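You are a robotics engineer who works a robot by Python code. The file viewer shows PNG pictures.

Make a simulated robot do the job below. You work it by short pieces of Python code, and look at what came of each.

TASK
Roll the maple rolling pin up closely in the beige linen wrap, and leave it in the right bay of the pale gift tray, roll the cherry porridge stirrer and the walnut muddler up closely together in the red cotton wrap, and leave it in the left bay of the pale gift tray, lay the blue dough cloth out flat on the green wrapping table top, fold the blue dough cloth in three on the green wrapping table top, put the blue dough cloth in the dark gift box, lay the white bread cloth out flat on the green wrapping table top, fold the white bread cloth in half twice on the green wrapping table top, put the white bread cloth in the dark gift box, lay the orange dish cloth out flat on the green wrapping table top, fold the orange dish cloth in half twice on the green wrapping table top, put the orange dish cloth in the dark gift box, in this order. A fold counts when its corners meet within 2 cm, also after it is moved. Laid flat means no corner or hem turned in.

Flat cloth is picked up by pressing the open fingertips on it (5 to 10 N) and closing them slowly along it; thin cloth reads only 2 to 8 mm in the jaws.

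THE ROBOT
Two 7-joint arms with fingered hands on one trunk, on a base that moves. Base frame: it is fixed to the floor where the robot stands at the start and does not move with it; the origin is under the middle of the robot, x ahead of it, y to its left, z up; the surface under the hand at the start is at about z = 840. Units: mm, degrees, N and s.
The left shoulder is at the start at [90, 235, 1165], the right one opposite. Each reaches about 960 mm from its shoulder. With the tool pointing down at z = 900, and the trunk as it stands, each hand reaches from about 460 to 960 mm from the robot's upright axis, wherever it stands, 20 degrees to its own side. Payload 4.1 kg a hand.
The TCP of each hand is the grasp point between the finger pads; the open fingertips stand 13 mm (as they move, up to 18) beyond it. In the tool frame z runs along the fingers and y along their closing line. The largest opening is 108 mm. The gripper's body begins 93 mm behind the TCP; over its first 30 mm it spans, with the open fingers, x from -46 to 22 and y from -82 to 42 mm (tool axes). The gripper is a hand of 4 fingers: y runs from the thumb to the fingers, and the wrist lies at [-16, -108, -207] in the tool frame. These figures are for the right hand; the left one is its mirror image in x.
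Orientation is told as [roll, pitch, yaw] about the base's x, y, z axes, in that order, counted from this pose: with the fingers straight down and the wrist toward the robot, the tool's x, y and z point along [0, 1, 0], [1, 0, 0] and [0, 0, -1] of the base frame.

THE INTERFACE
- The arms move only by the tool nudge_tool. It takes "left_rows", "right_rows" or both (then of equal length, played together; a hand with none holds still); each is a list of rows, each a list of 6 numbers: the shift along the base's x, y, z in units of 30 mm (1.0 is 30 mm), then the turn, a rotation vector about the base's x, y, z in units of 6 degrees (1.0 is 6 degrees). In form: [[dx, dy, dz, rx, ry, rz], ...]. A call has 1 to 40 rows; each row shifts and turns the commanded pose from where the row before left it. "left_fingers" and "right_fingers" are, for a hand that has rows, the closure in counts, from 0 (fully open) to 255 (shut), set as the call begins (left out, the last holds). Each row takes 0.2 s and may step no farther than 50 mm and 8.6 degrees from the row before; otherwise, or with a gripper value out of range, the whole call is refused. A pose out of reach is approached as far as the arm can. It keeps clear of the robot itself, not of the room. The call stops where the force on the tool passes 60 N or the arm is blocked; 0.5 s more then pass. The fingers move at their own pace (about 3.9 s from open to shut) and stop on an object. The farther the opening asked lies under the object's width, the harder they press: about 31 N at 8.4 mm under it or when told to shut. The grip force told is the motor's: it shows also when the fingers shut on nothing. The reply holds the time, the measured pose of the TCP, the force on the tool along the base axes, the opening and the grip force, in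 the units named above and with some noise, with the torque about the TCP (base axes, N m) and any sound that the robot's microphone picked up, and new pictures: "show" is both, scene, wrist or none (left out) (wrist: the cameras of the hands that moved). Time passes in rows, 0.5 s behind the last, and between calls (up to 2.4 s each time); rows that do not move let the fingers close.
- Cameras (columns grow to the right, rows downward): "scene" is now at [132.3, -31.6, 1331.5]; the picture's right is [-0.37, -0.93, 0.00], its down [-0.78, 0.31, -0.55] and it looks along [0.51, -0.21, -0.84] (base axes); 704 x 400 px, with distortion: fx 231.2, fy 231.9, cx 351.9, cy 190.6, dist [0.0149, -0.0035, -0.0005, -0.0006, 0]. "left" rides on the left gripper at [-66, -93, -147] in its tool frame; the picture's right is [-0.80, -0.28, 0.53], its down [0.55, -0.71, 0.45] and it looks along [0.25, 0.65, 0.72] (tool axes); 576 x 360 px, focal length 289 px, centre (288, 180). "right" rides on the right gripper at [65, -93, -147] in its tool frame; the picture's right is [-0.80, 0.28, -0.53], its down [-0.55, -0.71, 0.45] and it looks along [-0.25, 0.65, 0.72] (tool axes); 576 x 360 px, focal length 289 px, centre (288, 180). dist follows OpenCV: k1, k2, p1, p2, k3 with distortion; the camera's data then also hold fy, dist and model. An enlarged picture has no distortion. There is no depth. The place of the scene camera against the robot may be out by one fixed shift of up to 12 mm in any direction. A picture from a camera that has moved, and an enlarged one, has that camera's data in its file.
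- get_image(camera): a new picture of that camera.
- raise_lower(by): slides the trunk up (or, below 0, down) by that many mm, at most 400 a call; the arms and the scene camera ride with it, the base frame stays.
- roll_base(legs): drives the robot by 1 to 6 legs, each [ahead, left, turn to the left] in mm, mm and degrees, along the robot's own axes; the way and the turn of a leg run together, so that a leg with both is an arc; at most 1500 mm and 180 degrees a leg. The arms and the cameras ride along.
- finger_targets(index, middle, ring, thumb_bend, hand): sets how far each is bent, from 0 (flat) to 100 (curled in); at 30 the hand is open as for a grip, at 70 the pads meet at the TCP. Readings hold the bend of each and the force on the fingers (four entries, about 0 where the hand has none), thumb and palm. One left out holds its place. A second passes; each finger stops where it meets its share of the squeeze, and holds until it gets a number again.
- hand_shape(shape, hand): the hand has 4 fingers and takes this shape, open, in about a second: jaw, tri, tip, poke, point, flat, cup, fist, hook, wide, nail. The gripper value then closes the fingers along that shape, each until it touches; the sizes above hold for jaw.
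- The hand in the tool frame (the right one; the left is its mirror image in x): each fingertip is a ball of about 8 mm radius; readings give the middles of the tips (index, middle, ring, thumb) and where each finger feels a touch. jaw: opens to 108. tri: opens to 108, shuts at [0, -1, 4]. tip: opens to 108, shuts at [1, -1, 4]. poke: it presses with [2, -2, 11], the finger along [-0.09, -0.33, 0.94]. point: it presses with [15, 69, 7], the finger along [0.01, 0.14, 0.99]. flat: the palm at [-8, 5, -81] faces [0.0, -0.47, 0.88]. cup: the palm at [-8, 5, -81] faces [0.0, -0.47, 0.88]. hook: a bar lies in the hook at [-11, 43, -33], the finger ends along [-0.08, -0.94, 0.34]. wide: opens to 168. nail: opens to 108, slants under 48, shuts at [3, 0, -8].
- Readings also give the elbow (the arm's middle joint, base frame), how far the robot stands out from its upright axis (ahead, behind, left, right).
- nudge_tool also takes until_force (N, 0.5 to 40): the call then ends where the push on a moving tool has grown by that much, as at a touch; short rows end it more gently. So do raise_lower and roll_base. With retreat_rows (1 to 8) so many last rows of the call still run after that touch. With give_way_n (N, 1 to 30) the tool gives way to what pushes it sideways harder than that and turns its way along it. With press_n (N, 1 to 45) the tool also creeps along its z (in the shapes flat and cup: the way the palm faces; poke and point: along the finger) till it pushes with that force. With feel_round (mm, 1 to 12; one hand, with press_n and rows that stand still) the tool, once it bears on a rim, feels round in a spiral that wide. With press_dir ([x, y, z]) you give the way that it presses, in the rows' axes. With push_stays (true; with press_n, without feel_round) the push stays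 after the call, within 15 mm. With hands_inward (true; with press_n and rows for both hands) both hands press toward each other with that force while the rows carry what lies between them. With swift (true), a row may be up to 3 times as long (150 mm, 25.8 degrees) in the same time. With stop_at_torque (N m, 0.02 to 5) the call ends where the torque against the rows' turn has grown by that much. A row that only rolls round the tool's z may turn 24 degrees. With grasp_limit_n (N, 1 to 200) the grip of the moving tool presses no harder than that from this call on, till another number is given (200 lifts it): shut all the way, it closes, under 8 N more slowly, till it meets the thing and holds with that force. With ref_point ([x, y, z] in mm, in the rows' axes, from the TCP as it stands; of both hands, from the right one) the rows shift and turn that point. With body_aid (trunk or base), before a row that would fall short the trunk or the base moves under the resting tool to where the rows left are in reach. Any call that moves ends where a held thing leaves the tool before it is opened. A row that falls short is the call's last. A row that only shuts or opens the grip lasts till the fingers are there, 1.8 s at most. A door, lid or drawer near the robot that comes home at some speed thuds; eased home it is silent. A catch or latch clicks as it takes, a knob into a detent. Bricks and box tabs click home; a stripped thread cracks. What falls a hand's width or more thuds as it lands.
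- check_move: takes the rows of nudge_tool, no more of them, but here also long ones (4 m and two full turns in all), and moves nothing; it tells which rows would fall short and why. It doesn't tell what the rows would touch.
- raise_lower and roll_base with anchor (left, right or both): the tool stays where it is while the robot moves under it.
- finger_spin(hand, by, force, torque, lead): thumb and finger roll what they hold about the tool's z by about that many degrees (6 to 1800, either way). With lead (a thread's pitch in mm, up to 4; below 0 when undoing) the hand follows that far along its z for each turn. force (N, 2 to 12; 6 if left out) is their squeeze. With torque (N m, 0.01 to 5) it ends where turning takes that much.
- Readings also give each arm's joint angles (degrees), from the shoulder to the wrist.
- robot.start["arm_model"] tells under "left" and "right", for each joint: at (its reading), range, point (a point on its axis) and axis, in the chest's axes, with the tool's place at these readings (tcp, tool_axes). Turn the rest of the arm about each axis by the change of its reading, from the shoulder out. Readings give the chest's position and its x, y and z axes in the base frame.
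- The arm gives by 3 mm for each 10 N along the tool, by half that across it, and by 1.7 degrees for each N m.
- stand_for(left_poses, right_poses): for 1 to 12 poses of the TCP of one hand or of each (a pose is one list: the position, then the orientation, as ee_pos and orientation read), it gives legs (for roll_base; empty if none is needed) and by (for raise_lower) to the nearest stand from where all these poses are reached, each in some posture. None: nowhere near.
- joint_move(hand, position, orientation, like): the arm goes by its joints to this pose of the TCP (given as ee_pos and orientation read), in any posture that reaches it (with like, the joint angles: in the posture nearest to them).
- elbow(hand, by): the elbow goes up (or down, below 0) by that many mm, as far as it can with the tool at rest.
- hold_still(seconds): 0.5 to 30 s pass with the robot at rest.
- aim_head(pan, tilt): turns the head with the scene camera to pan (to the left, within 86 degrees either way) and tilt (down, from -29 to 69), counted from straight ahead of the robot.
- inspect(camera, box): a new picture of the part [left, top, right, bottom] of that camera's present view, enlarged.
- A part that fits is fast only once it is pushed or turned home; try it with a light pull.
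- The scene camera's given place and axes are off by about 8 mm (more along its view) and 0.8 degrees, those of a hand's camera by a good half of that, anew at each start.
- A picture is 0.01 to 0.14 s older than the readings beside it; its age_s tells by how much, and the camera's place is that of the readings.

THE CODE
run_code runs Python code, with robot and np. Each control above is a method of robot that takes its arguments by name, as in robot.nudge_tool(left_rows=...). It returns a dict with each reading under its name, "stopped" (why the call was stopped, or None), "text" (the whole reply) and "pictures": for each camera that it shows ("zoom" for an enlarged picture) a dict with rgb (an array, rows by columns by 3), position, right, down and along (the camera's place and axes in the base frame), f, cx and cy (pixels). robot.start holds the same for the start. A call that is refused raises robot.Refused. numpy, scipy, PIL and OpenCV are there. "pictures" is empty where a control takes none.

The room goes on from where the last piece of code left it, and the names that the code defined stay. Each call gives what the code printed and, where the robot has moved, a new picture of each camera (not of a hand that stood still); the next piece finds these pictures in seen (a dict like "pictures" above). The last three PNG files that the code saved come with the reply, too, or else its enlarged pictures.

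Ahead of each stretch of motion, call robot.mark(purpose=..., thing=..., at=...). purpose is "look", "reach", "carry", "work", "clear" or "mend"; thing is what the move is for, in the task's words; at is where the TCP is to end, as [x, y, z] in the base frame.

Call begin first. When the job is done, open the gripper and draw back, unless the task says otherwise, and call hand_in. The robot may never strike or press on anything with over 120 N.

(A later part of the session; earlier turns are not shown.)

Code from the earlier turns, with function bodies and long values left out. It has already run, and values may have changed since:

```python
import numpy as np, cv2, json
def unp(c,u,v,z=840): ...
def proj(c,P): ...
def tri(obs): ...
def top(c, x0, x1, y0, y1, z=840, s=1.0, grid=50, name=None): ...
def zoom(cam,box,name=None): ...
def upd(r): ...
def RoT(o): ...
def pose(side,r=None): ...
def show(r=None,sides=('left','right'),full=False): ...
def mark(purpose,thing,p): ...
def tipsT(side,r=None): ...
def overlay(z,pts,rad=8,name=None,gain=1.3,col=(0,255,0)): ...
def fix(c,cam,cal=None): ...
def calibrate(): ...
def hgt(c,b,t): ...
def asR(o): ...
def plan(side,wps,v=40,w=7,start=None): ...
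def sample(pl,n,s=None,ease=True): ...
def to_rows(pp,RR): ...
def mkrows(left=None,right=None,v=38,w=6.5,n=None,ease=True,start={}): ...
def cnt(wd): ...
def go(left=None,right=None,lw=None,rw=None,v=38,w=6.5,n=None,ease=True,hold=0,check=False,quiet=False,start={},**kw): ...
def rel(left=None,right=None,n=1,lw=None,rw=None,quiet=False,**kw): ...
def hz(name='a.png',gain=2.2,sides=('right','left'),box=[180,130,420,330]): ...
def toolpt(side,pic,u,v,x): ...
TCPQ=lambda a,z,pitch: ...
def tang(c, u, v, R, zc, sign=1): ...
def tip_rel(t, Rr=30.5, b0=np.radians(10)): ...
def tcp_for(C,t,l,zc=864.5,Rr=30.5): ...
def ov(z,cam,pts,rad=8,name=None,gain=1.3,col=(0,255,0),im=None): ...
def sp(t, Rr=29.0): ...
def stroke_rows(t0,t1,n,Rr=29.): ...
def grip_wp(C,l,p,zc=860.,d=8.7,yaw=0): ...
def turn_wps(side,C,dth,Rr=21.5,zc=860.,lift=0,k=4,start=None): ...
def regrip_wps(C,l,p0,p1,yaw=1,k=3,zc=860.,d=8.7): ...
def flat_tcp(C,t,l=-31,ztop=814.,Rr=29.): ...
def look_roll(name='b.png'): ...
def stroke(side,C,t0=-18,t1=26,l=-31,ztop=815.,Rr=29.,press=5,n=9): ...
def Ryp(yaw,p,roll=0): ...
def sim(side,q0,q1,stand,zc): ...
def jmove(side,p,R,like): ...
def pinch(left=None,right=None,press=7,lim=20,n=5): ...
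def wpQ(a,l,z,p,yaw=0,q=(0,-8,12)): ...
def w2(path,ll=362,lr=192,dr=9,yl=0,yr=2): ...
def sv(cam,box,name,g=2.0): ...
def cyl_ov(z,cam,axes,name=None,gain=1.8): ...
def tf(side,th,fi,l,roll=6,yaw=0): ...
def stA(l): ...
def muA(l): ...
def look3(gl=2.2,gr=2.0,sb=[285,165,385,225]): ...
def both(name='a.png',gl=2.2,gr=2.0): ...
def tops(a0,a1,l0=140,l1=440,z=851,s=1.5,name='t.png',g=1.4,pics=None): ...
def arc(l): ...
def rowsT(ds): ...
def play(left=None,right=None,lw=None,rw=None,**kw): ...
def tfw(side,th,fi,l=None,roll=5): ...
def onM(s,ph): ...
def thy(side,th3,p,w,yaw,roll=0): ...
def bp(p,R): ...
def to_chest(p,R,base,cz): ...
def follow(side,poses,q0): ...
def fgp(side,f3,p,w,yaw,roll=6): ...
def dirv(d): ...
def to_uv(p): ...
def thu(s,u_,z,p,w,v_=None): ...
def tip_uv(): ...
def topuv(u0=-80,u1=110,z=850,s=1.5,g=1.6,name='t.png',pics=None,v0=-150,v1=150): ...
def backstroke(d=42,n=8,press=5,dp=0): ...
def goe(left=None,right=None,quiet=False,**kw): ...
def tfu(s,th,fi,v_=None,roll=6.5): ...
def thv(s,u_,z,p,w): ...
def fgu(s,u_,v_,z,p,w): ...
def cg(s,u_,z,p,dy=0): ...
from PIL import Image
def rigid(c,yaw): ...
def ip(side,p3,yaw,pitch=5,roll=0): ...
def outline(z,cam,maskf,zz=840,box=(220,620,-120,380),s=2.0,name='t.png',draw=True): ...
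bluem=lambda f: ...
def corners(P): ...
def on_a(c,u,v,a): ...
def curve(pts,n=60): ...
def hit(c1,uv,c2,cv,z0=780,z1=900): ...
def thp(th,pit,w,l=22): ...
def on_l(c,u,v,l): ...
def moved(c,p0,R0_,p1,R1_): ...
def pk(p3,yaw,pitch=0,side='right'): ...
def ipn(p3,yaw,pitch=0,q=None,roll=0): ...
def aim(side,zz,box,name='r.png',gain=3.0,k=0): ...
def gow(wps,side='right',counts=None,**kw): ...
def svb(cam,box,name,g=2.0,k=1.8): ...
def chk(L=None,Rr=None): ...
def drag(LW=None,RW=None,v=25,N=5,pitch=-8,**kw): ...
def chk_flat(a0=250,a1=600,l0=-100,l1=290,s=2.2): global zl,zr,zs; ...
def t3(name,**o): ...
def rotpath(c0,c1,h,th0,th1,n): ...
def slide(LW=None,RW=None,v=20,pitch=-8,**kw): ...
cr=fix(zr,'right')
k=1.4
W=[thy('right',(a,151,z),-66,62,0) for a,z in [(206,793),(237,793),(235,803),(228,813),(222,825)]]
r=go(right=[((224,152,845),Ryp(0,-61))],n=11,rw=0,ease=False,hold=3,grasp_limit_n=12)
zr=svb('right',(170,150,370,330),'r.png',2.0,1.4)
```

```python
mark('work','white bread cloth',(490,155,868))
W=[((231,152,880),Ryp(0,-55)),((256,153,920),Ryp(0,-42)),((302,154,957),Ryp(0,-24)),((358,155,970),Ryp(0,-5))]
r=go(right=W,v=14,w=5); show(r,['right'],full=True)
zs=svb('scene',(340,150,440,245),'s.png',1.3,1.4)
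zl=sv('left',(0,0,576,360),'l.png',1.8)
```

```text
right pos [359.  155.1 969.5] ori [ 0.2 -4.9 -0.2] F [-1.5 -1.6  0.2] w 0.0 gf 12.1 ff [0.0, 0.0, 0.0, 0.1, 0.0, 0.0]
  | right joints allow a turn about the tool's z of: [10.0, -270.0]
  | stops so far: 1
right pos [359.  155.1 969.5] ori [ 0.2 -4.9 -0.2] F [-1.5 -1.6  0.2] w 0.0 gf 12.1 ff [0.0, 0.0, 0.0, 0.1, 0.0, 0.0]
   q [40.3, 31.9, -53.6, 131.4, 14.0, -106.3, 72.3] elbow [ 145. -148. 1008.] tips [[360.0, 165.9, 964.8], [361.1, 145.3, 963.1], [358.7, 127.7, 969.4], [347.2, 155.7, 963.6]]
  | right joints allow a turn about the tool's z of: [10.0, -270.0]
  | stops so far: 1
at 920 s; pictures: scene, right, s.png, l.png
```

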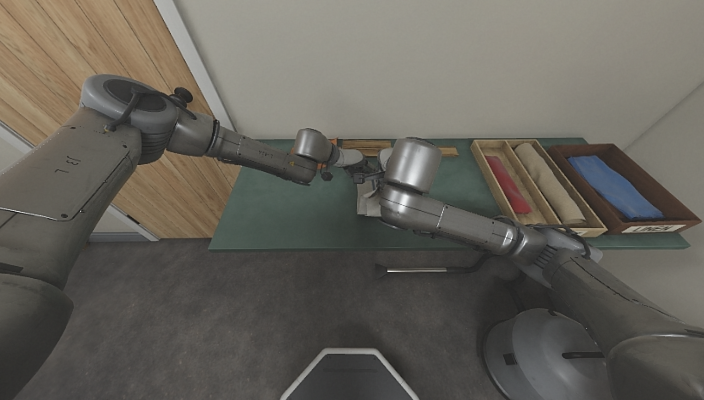

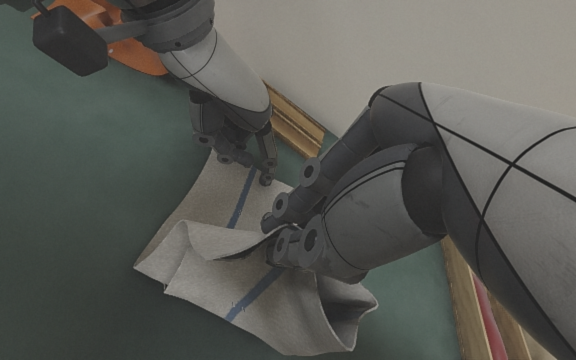

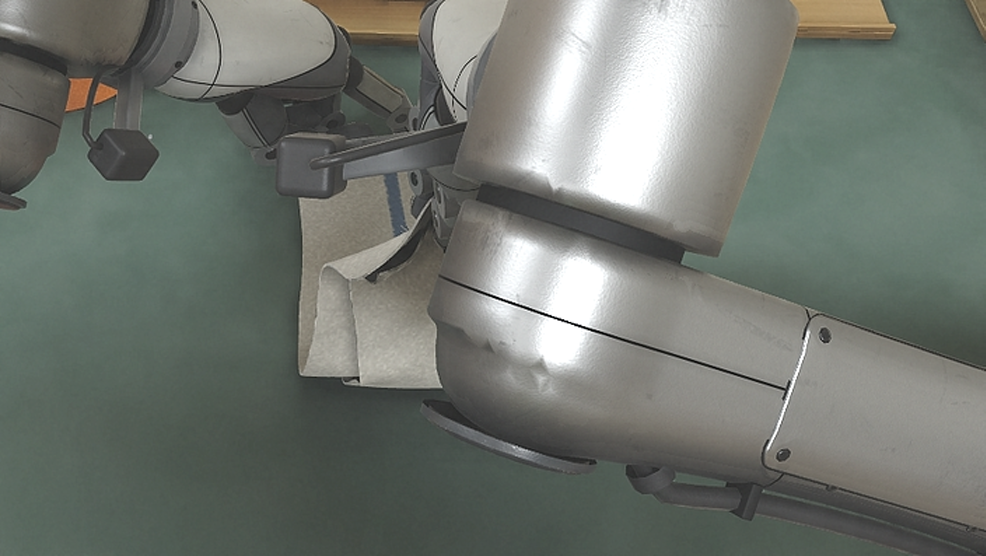

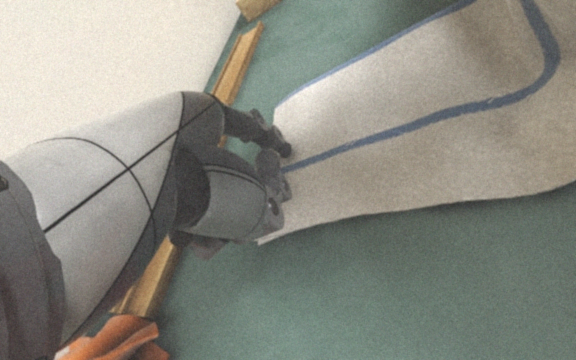

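```python
pl,Rl=pose('left')
r=goe(left=[(pl+[0,4,28],Rl),ip('left',(500,290,925),-60,-8)],v=[14,30],quiet=True)
W=[((408,156,955),Ryp(0,10)),((450,157,925),Ryp(0,22)),((472,158,895),Ryp(0,30))]
r=go(right=W,v=12,w=4); show(r,['right'],full=True)
zs=svb('scene',(340,150,440,235),'s.png',1.3,1.4)
zl=sv('left',(0,0,576,360),'l.png',1.8)
```

```text
right pos [472.5 156.6 895.2] ori [-0.4 30.  -0. ] F [-0.2  0.7  0.1] w 0.0 gf 12.4 ff [0.0, 0.1, 0.1, 0.0, 0.1, 0.0]
  | right joints allow a turn about the tool's z of: [80.0, -90.0]
  | stops so far: 1
right pos [472.5 156.6 895.2] ori [-0.4 30.  -0. ] F [-0.2  0.7  0.1] w 0.0 gf 12.4 ff [0.0, 0.1, 0.1, 0.0, 0.1, 0.0]
   q [54.5, 22.5, -44.8, 83.5, 48.7, -100.2, 53.1] elbow [ 216.  -70. 1061.] tips [[470.5, 167.3, 890.7], [470.7, 146.7, 888.8], [472.4, 129.2, 895.5], [459.4, 157.0, 897.1]]
  | right joints allow a turn about the tool's z of: [80.0, -90.0]
  | stops so far: 1
at 927 s; pictures: scene, right, left, s.png, l.png
```

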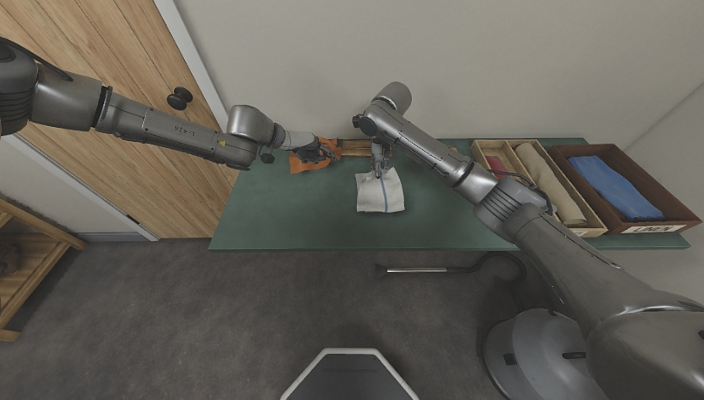

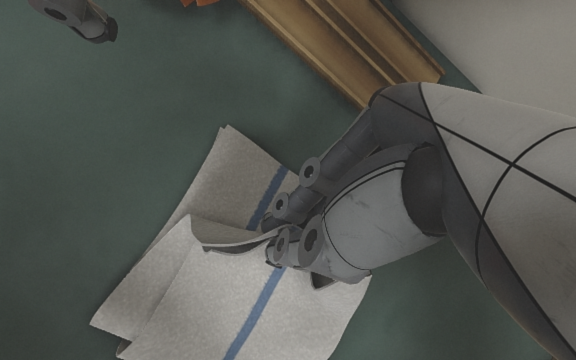

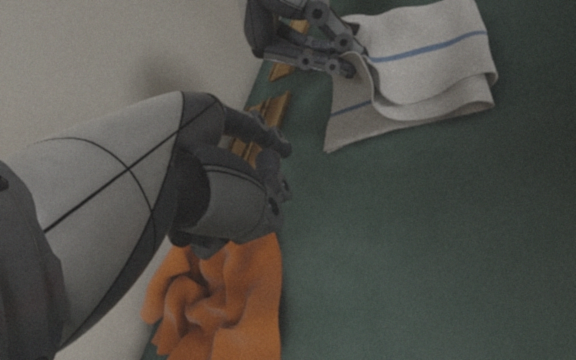

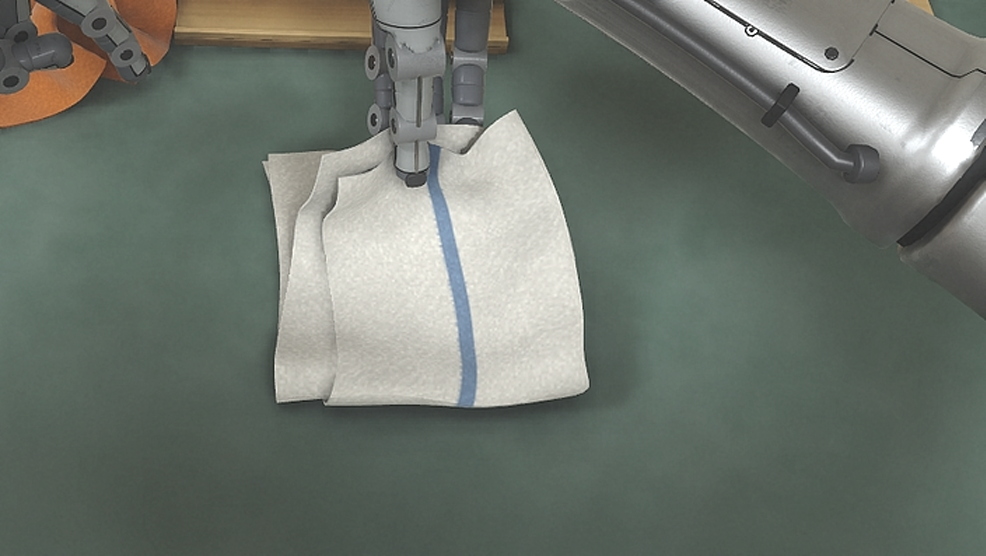

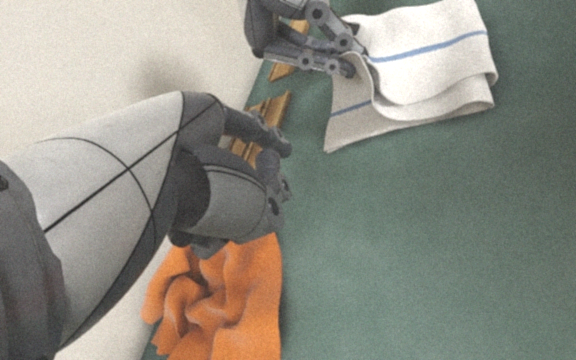

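```python
zs=svb('scene',(350,160,410,215),'s.png',1.3,1.4)
zl=svb('left',(310,0,500,160),'l.png',1.9,1.6)
zr=svb('right',(170,110,390,300),'r.png',1.7,1.6)
```

```text
at 927 s; pictures: s.png, l.png, r.png
```

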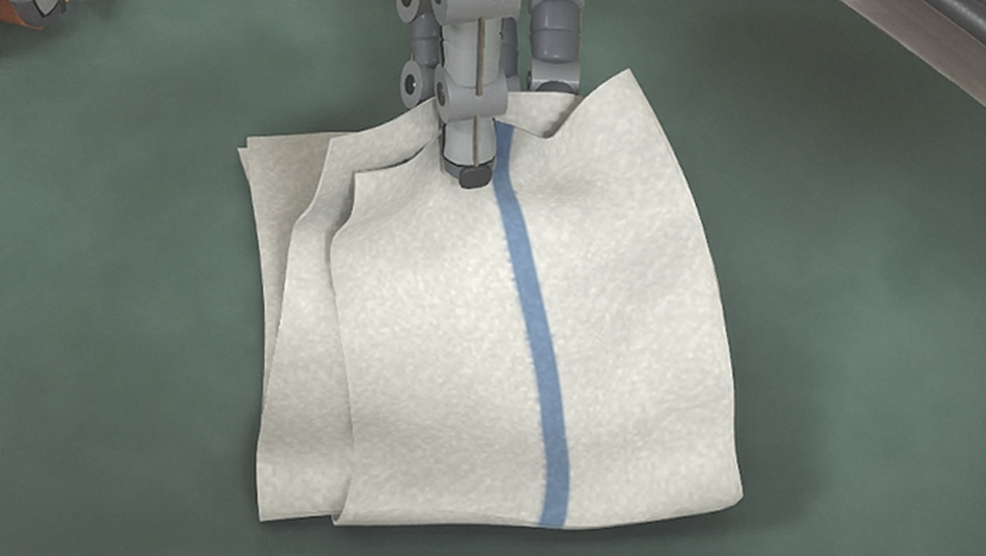

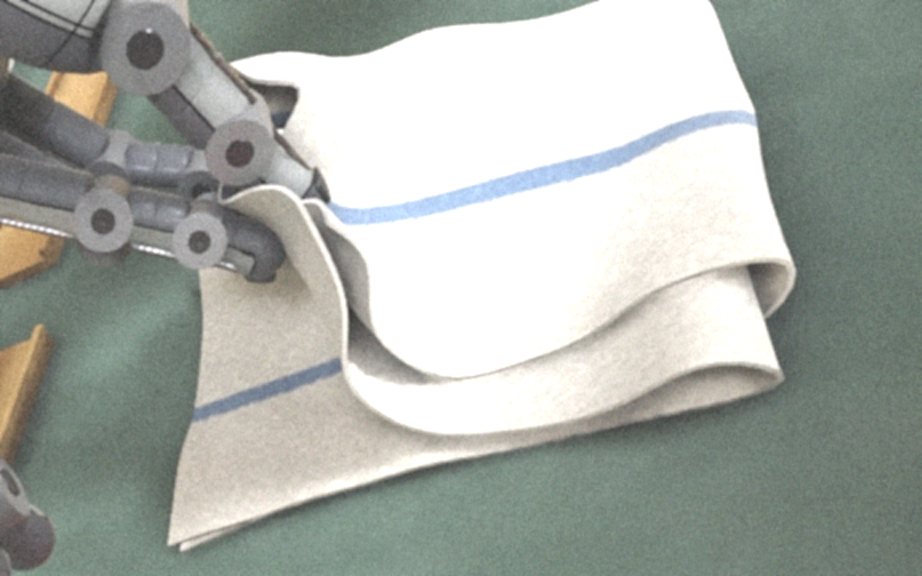

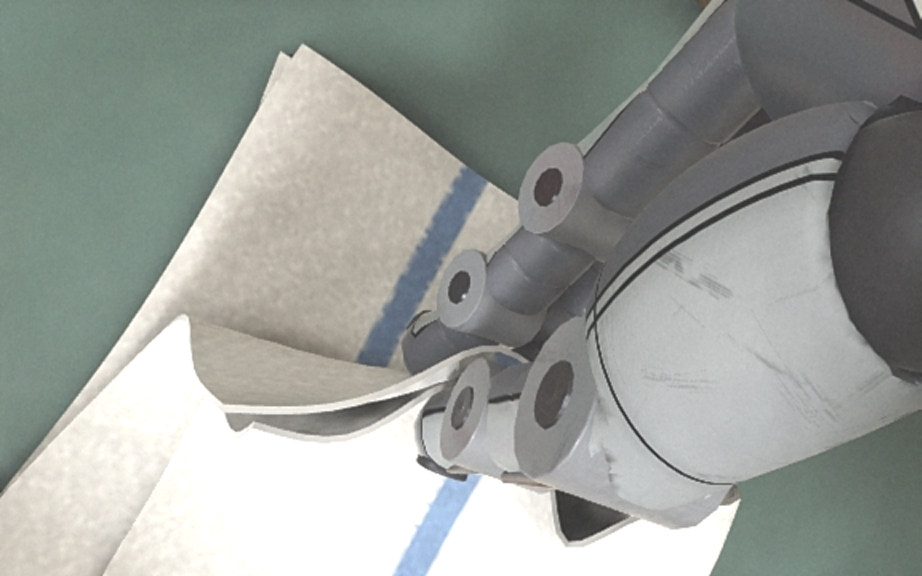

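```python
cs=fix(zs,'scene');cl=fix(zl,'left');cr=fix(zr,'right')
def t3(name,ks=1.4,kl=1.6,kr=1.6,**o):
    cams={'s':(cs,ks),'l':(cl,kl),'r':(cr,kr)}
    P,e=tri([(cams[c][0],u/cams[c][1],v/cams[c][1]) for c,(u,v) in o.items()]); print(name,P.round(1),[x.tolist() for x in e]); return P
t3('base top',s=(247,137),l=(169,543),r=(303,45))
t3('base bot',s=(238,149),l=(181,549),r=(282,52))
t3('flap inner',s=(331,137),r=(226,412))
t3('flap inner l',s=(331,137),l=(345,358))
t3('flap outer',s=(355,173),r=(253,424))
t3('flap outer l',s=(355,173),l=(366,270))
t3('spine end',s=(628,69),r=(738,497))
t3('crease in',s=(260,520),l=(783,378))
t3('crease out',s=(333,522),l=(794,270))
t3('crease stripe',s=(552,526),l=(755,118))
print(proj(cl,[470,190,905])*1.6)
```

```text
base top [519.9 223.1 840.4] [[-0.2, -0.9], [-1.1, 1.1], [-0.1, 2.7]]
base bot [515.4 226.2 839.6] [[-0.2, -1.5], [-0.8, 1.4], [-0.0, 3.0]]
flap inner [444.8 200.7 919.9] [[-0.4, 0.1], [0.7, 0.3]]
flap inner l [460.3 202.  883.8] [[-8.6, 30.5], [-30.1, -14.7]]
flap outer [443.4 193.1 905.4] [[-1.2, 0.2], [1.6, 0.8]]
flap outer l [444.5 193.6 894.7] [[-3.7, 15.0], [-15.3, -6.6]]
spine end [477.4 107.  916.5] [[1.1, -1.1], [-2.2, -0.3]]
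crease in [360.9 220.9 842.5] [[1.4, -2.3], [3.2, 1.6]]
crease out [354.7 199.2 852.1] [[2.2, -4.2], [5.5, 2.4]]
crease stripe [355.3 134.  848.8] [[1.7, -3.9], [4.3, 1.6]]
[232.65166432 256.48844609]
at 927 s; pictures: none, as the robot has not moved
```

```python
W=[((488,161,880),Ryp(0,40)),((498,163,867),Ryp(0,48))]
chk(None,W)
r=go(right=W,v=7,w=4); show(r,['right'],full=True)
zs=svb('scene',(350,155,410,215),'s.png',1.3,1.4)
zl=svb('left',(290,0,500,170),'l.png',1.9,1.6)
zr=svb('right',(150,130,390,340),'r.png',1.7,1.6)
```

```text
every row is in reach
right pos [497.2 162.7 867.3] ori [ 0.2 48.2 -0.1] F [ 2.9  3.  -0.2] w 0.0 gf 12.1 ff [0.0, 0.0, 0.1, 0.0, 0.0, 0.0]
  | right joints allow a turn about the tool's z of: [20.0, -30.0]
  | stops so far: 1
right pos [497.2 162.7 867.3] ori [ 0.2 48.2 -0.1] F [ 2.9  3.  -0.2] w 0.0 gf 12.1 ff [0.0, 0.0, 0.1, 0.0, 0.0, 0.0]
   q [67.4, 11.1, -46.2, 42.1, 60.9, -98.3, 36.0] elbow [ 252.   28. 1118.] tips [[494.0, 173.5, 863.8], [493.4, 152.9, 861.8], [497.0, 135.3, 867.4], [486.7, 162.5, 872.6]]
  | right joints allow a turn about the tool's z of: [20.0, -30.0]
  | stops so far: 1
at 930 s; pictures: scene, right, s.png, l.png, r.png
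```

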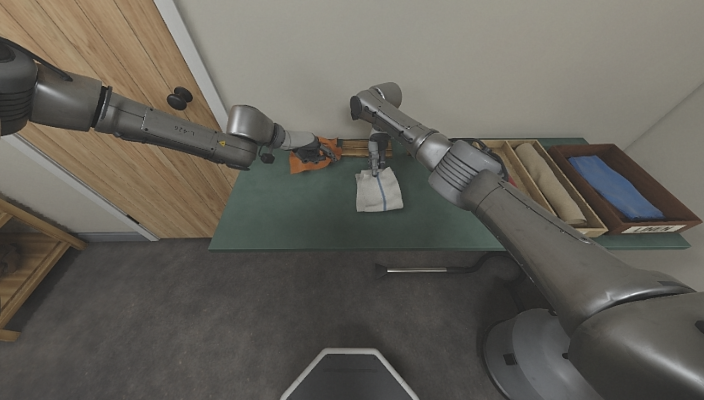

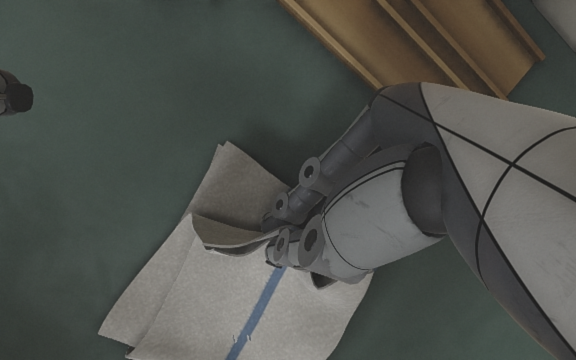

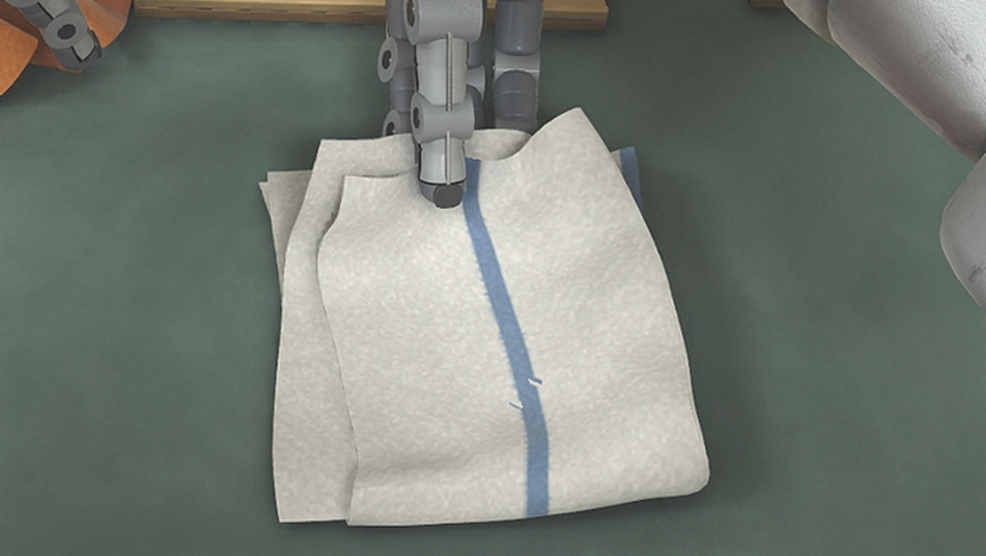

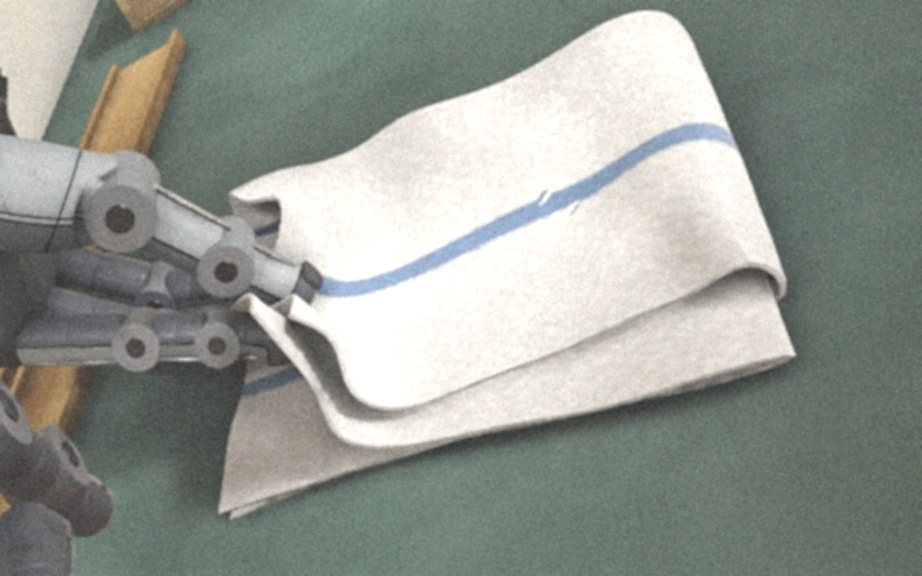

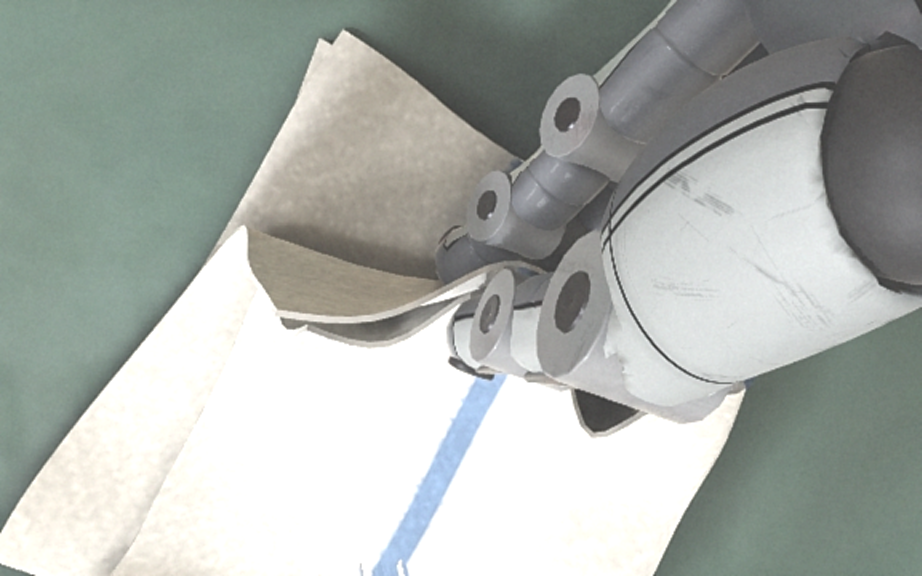

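```python
mark('clear','white bread cloth',(500,100,960))
rows=[(-1,0,1.2),(-1.5,0,2),(-1.5,0,2),(0,0,2),(5,0,2),(8,0,2),(9,0,3),(9,0,5,0,-2,0),(7,0,10,0,-4,0),(3,-3,16,0,-6,0),(-4,-10,18,0,-6,0),(-12,-20,16,0,-6,0),(-15,-25,10,0,-6,0),(-10,-15,4,0,-4,0)]
r=play(right=rows,rw=24); show(r,['right'],full=True)
zs=svb('scene',(350,155,410,215),'s.png',1.3,1.4)
zl=svb('left',(290,0,500,170),'l.png',1.9,1.6)
```

```text
right pos [493.7  90.1 960.6] ori [ 0.1 14.2  0. ] F [ 0.1 -0.4  0.3] w 24.2 gf 0.1 ff [0.1, 0.1, 0.0, 0.0, 0.0, 0.0]
   q [73.4, 49.7, -77.5, 102.4, 61.3, -72.1, 72.4] elbow [ 220. -194. 1226.] tips [[512.0, 97.8, 951.1], [511.6, 80.1, 950.9], [512.7, 61.6, 954.8], [473.9, 89.8, 963.1]]
  | right joints allow a turn about the tool's z of: [120.0, -120.0]
  | stops so far: 1
at 934 s; pictures: scene, right, s.png, l.png
```

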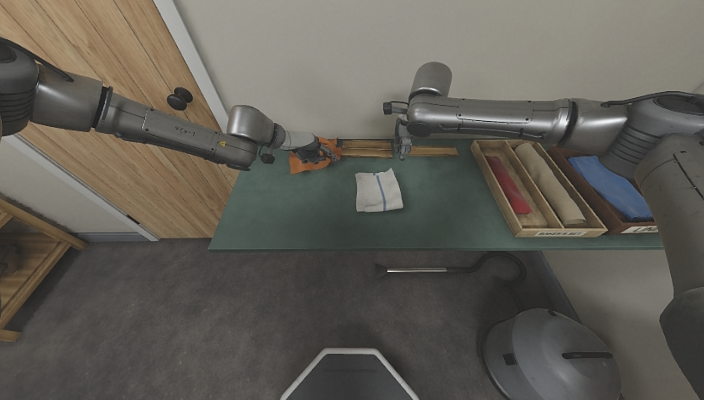

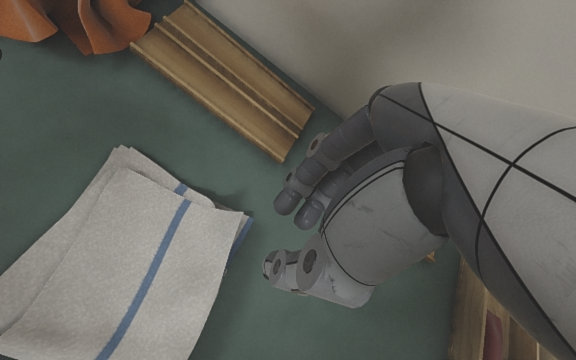

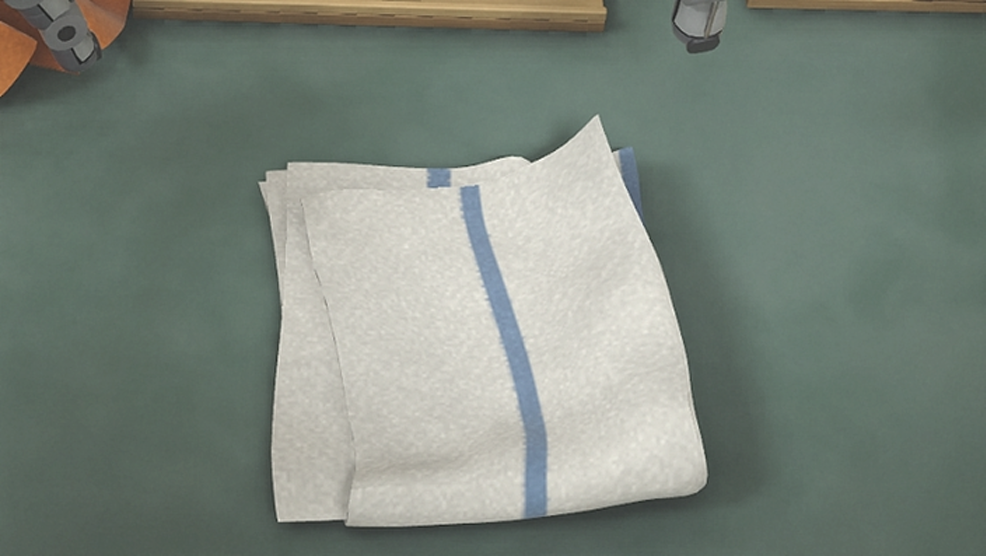

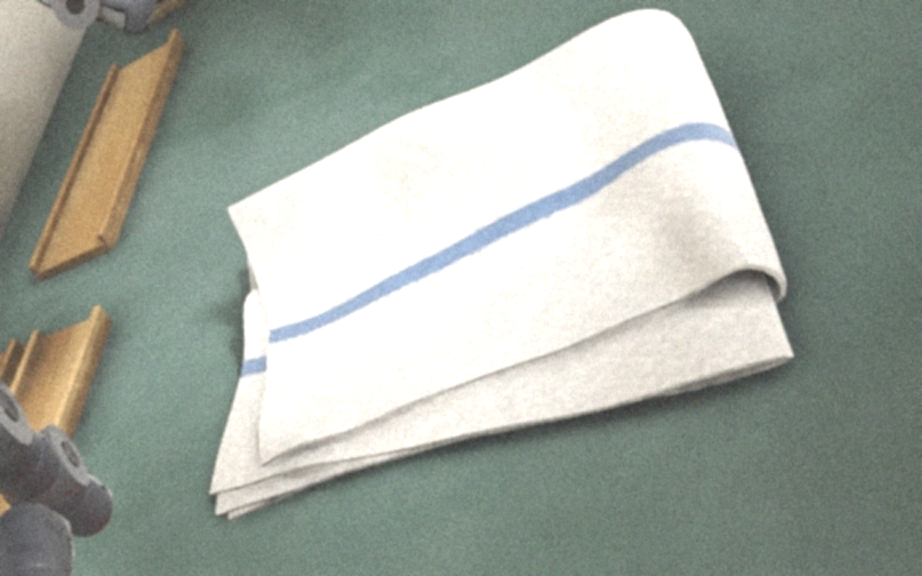

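```python
zr=svb('right',(90,130,270,260),'r.png',1.6,1.6)
cs=fix(zs,'scene');cl=fix(zl,'left');cr=fix(zr,'right')
C=[t3('c1 bottom',s=(259,182),l=(230,518)),t3('c2',s=(267,171),l=(216,514)),t3('c3',s=(288,163),l=(209,492)),t3('c4 top',s=(302,198),l=(263,464))]
print(np.round([[np.linalg.norm(a-b) for a in C] for b in C],1))
t3('flap spine end',s=(598,114),l=(228,208))
print(unp(cs,634/1.4,147/1.4,846).round(1))
```

```text
c1 bottom [515.5 225.9 839.6] [[-0.0, 0.0], [-0.0, -0.0]]
c2 [521.2 222.8 839.7] [[0.0, -0.1], [0.1, 0.0]]
c3 [523.5 214.8 842.2] [[0.1, -0.9], [0.8, 0.3]]
c4 top [503.4 210.2 844.1] [[0.0, -0.1], [0.1, 0.1]]
[[ 0.   6.5 13.9 20.3]
 [ 6.5  0.   8.7 22.3]
 [13.9  8.7  0.  20.7]
 [20.3 22.3 20.7  0. ]]
flap spine end [519.2 102.6 872.5] [[0.0, -0.6], [0.5, 0.2]]
[527.6  84.5 846. ]
at 934 s; pictures: r.png
```

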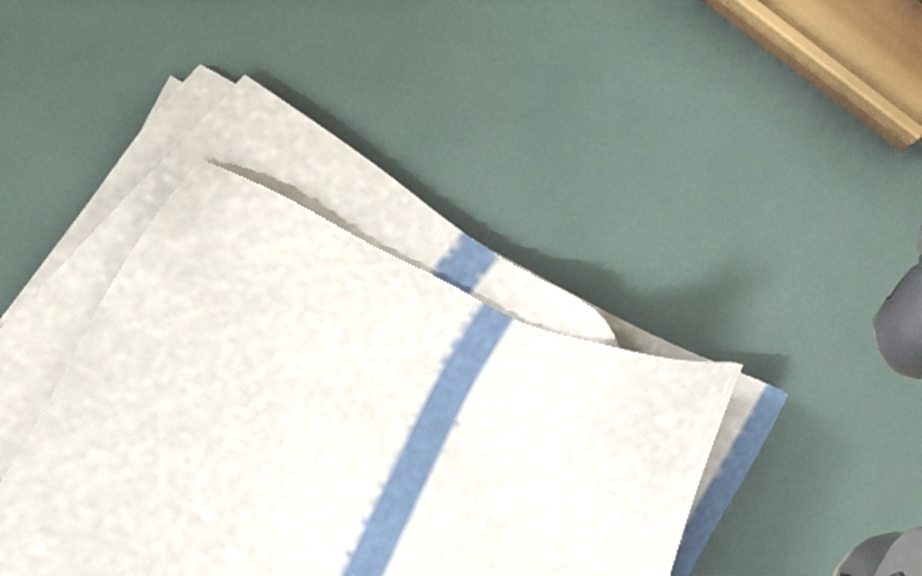

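```python
mark('work','white bread cloth',ip('right',(512,99,854),30,-8)[0])
r=upd(robot.hand_shape(shape='point',hand='right'))
r=goe(right=[ip('right',(508,108,895),30,-8),ip('right',(510,104,872),30,-8),ip('right',(513,99,853),30,-8)],v=[24,10,7],quiet=True,hold=2); show(r,['right'])
r=goe(right=[ip('right',(511,101,885),32,-8),ip('right',(400,200,890),60,-8),ip('right',(386,212,870),62,-8)],left=[ip('left',(498,270,920),-62,-8),ip('left',(490,215,895),-70,-8),ip('left',(487,199,875),-70,-8)],v=[14,28,12])
zs=svb('scene',(350,155,410,215),'s.png',1.3,1.4)
zl=aim('left',844,(230,60,430,230),'l.png',1.9); zr=aim('right',843,(200,70,400,230),'r.png',1.7)
```

```text
right pos [461.6  52.9 842.5] ori [ 0.2 -8.3 30.1] F [-0.2 -1.4  1.3] w 0.0 gf 0.0 ff [0.0, 0.0, 0.0, 0.1, 0.0, 0.0]
  | right joints allow a turn about the tool's z of: [140.0, -330.0]
  | stops so far: 1
left pos [477.6 267.5 864.7] ori [  0.1  -7.8 -69.9] F [ 0.2 -0.3  1.3] w 0.0 gf 0.1 ff [0.0, 0.0, 0.0, 0.1, 0.0, 0.1]
right pos [367.8 145.1 859.9] ori [ 0.  -7.7 61.8] F [-0.1 -0.9  2.2] w 0.0 gf 0.1 ff [0.1, 0.0, 0.1, 0.0, 0.1, 0.0]
  | left joints allow a turn about the tool's z of: [90.0, -180.0]
  | right joints allow a turn about the tool's z of: [110.0, -300.0]
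  | stops so far: 1
at 943 s; pictures: scene, right, left, s.png, l.png, r.png
```

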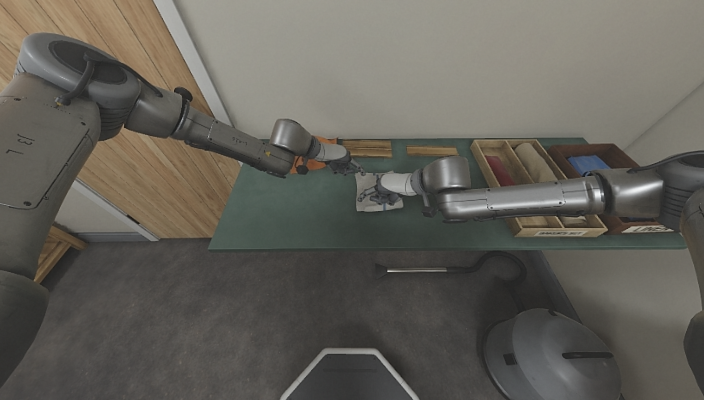

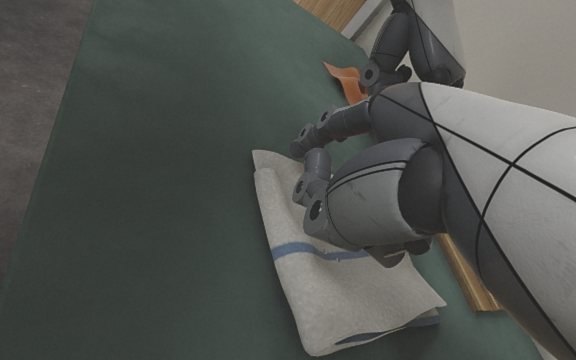

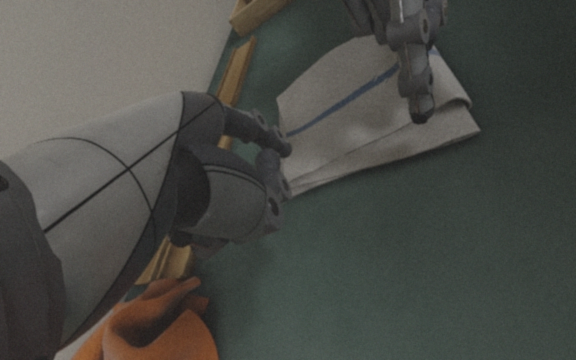

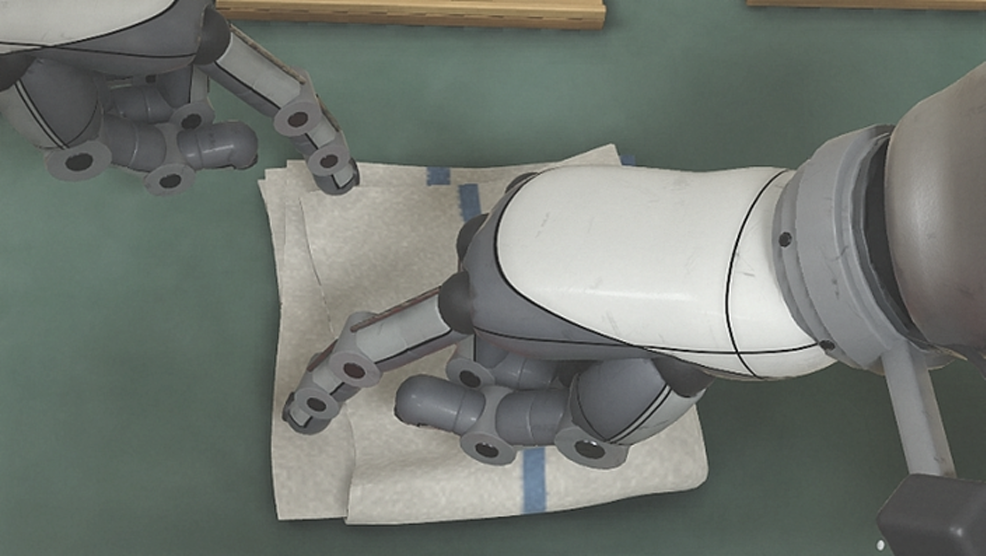

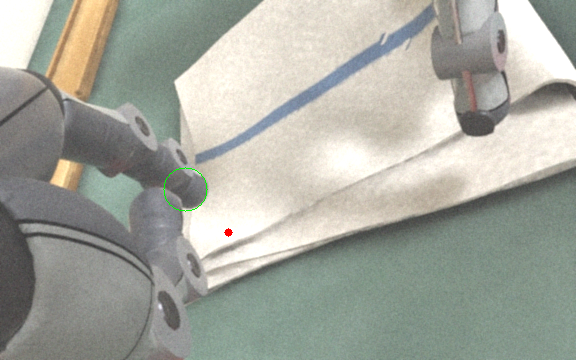

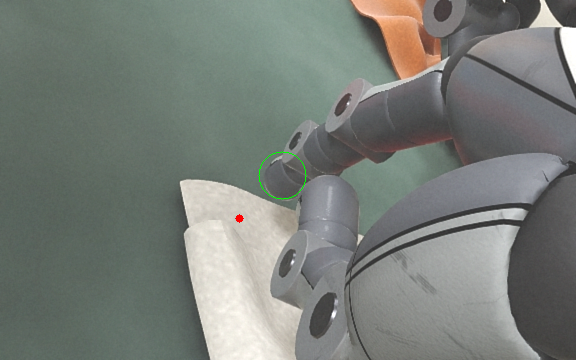

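```python
r=go(right=[ip('right',(386,213,849),62,-8)],left=[ip('left',(488,199,852.5),-70,-8)],v=8,quiet=True,hold=3); show(r); print(tipsT('left')[0].round(1),tipsT('right')[0].round(1))
```

```text
left pos [479.2 267.7 843. ] ori [  0.1  -7.8 -69.9] F [-1.  -0.3  3.1] w 103.7 gf 0.1 ff [0.0, 0.0, 0.0, 0.0, 0.0, 0.1]
right pos [366.4 146.2 839.4] ori [ 0.4 -8.4 62.2] F [ 0.  -1.2  2.2] w 0.0 gf 0.0 ff [0.1, 0.0, 0.0, 0.0, 0.0, 0.0]
  | left joints allow a turn about the tool's z of: [80.0, -180.0]
  | right joints allow a turn about the tool's z of: [110.0, -300.0]
  | stops so far: 1
[488.1 200.1 852.4] [384.9 212.4 849.6]
at 945 s; pictures: scene, right, left
```

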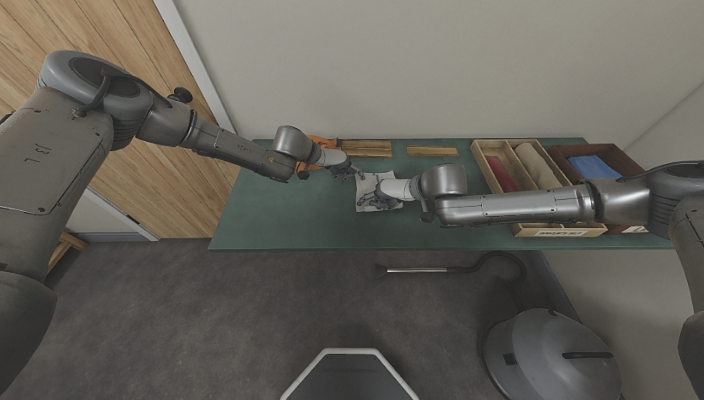

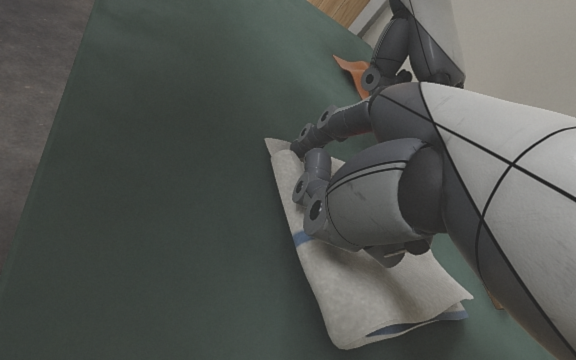

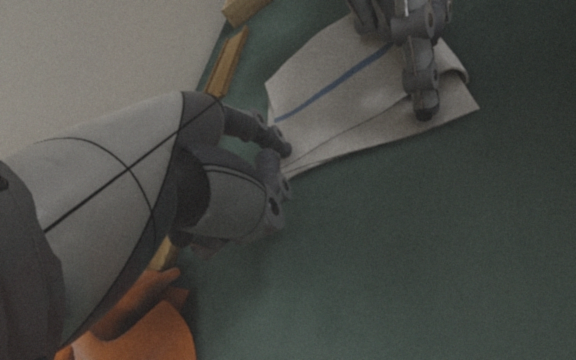

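```python
r=play(right=[(0,0,-1.3),(0,0,0),(0,0,0),(0,0,0),(0,0,0),(0,0,0),(0,0,0)],left=[(0,0,0),(0,0,0),(3.5,1,0),(3.5,1,0),(3.5,1,0),(3.5,1,0),(0,0,0)]); show(r); print(tipsT('left')[0].round(1),tipsT('right')[0].round(1))
zs=svb('scene',(350,160,390,190),'s.png',1.3,1.4)
```

```text
left pos [493.  271.7 843.2] ori [  0.   -7.9 -70. ] F [-1.3 -0.7  3.7] w 0.0 gf 0.1 ff [0.0, 0.0, 0.0, 0.0, 0.0, 0.1]
right pos [366.9 146.7 838.9] ori [ 0.4 -8.5 62.1] F [ 0.1 -2.   3.3] w 103.7 gf 0.0 ff [0.1, 0.0, 0.1, 0.0, 0.0, 0.0]
  | left joints allow a turn about the tool's z of: [70.0, -200.0]
  | right joints allow a turn about the tool's z of: [110.0, -300.0]
  | stops so far: 1
[501.9 203.3 852.3] [385.5 212.8 849.2]
at 947 s; pictures: scene, right, left, s.png
```

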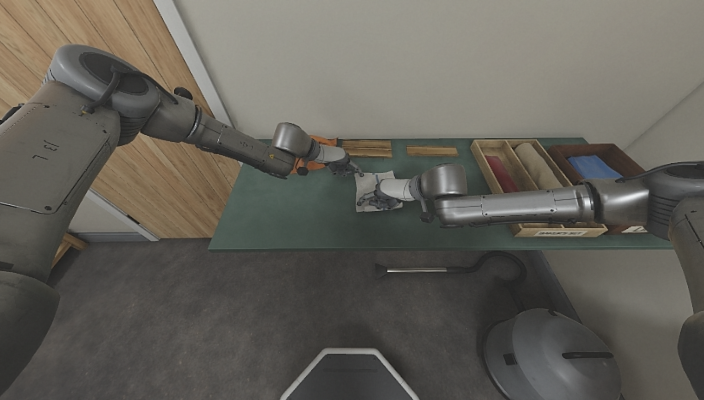

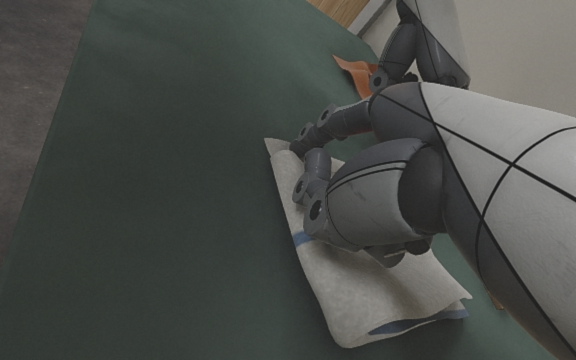

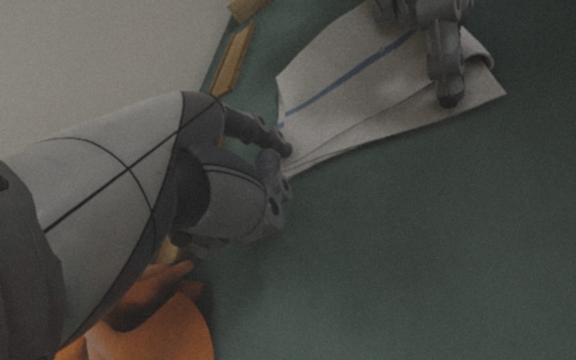

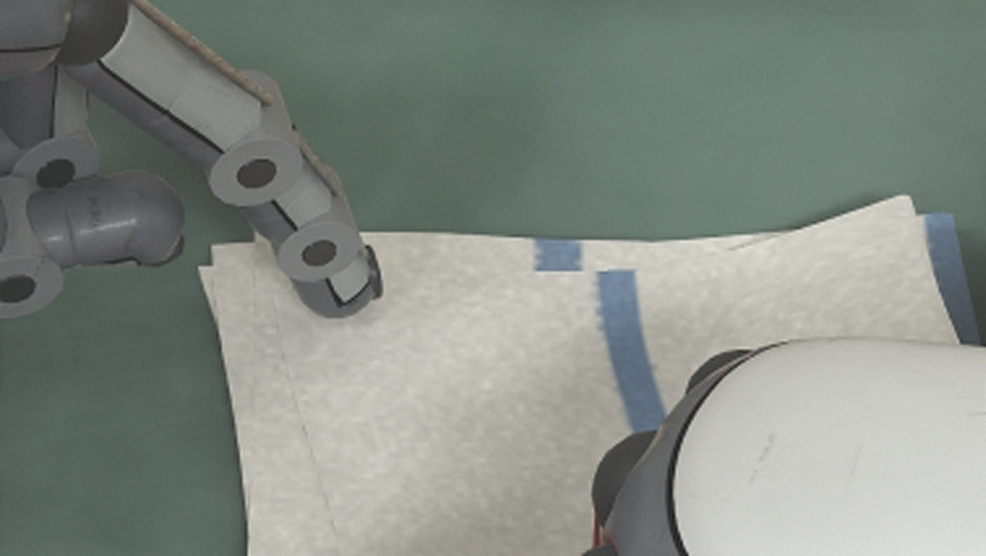

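```python
def enh(im,lo=None,hi=None):
    f=im.astype(float); g=f.mean(2); lo=np.percentile(g,45) if lo is None else lo; hi=np.percentile(g,99.7) if hi is None else hi
    return np.clip((f-lo)/(hi-lo)*255,0,255).astype(np.uint8)
z=zoom('scene',(350,165,380,185)); im=top(fix(z,'scene'),470,545,140,240,z=843,s=8,grid=0); Image.fromarray(enh(im,150,240)).save('t.png')
zl=zoom('left',(260,100,360,190)); Image.fromarray(cv2.resize(enh(cv2.GaussianBlur(zl['rgb'],(0,0),1.2)),None,fx=1.5,fy=1.5)).save('l.png')
cs=fix(zs,'scene')
for n,uv,zz in (('c1',(199,266),839.6),('c2',(212,244),840),('c3',(254,230),842)): print(n,unp(cs,uv[0]/1.4,uv[1]/1.4,zz).round(1))
```

```text
c1 [515.9 227.7 839.6]
c2 [521.1 225.2 840. ]
c3 [522.9 217.3 842. ]
at 947 s; pictures: t.png, l.png
```

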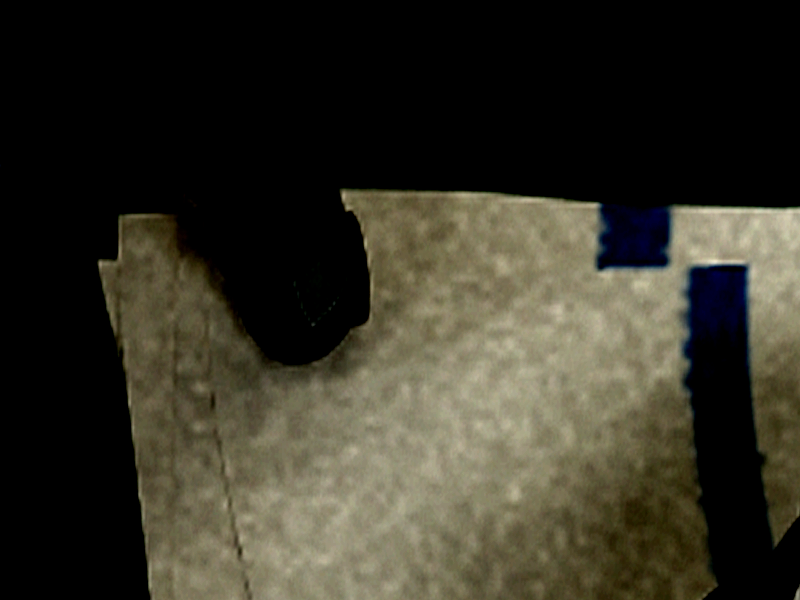

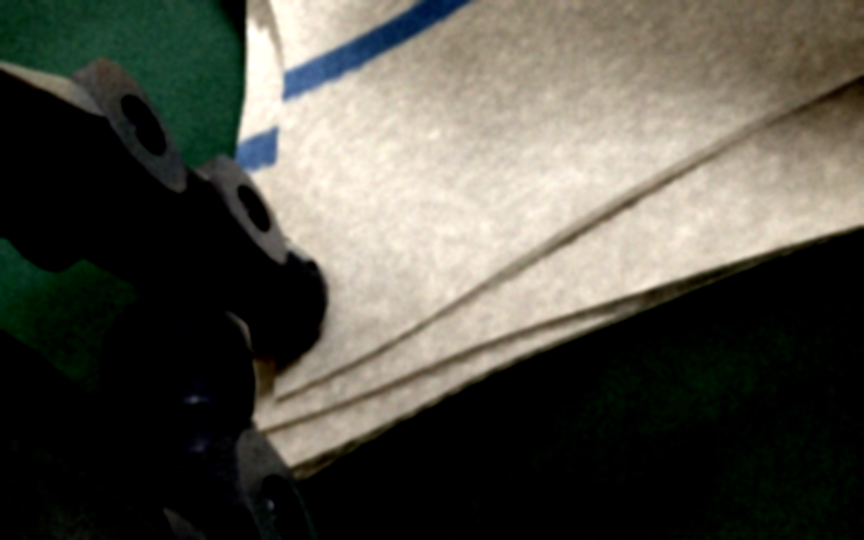

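```python
cl=fix(zl,'left')
print(unp(cl,277/1.5,400/1.5,844).round(1), unp(cl,284/1.5,86/1.5,845).round(1),unp(cl,238/1.5,158/1.5,843).round(1))
zl2=svb('left',(400,40,520,130),'l.png',1.9,1.5)
zr2=svb('right',(250,120,340,200),'r.png',1.8,1.5)
```

```text
[504.  214.7 844. ] [509.  150.8 845. ] [518.1 159.9 843. ]
at 947 s; pictures: l.png, r.png
```

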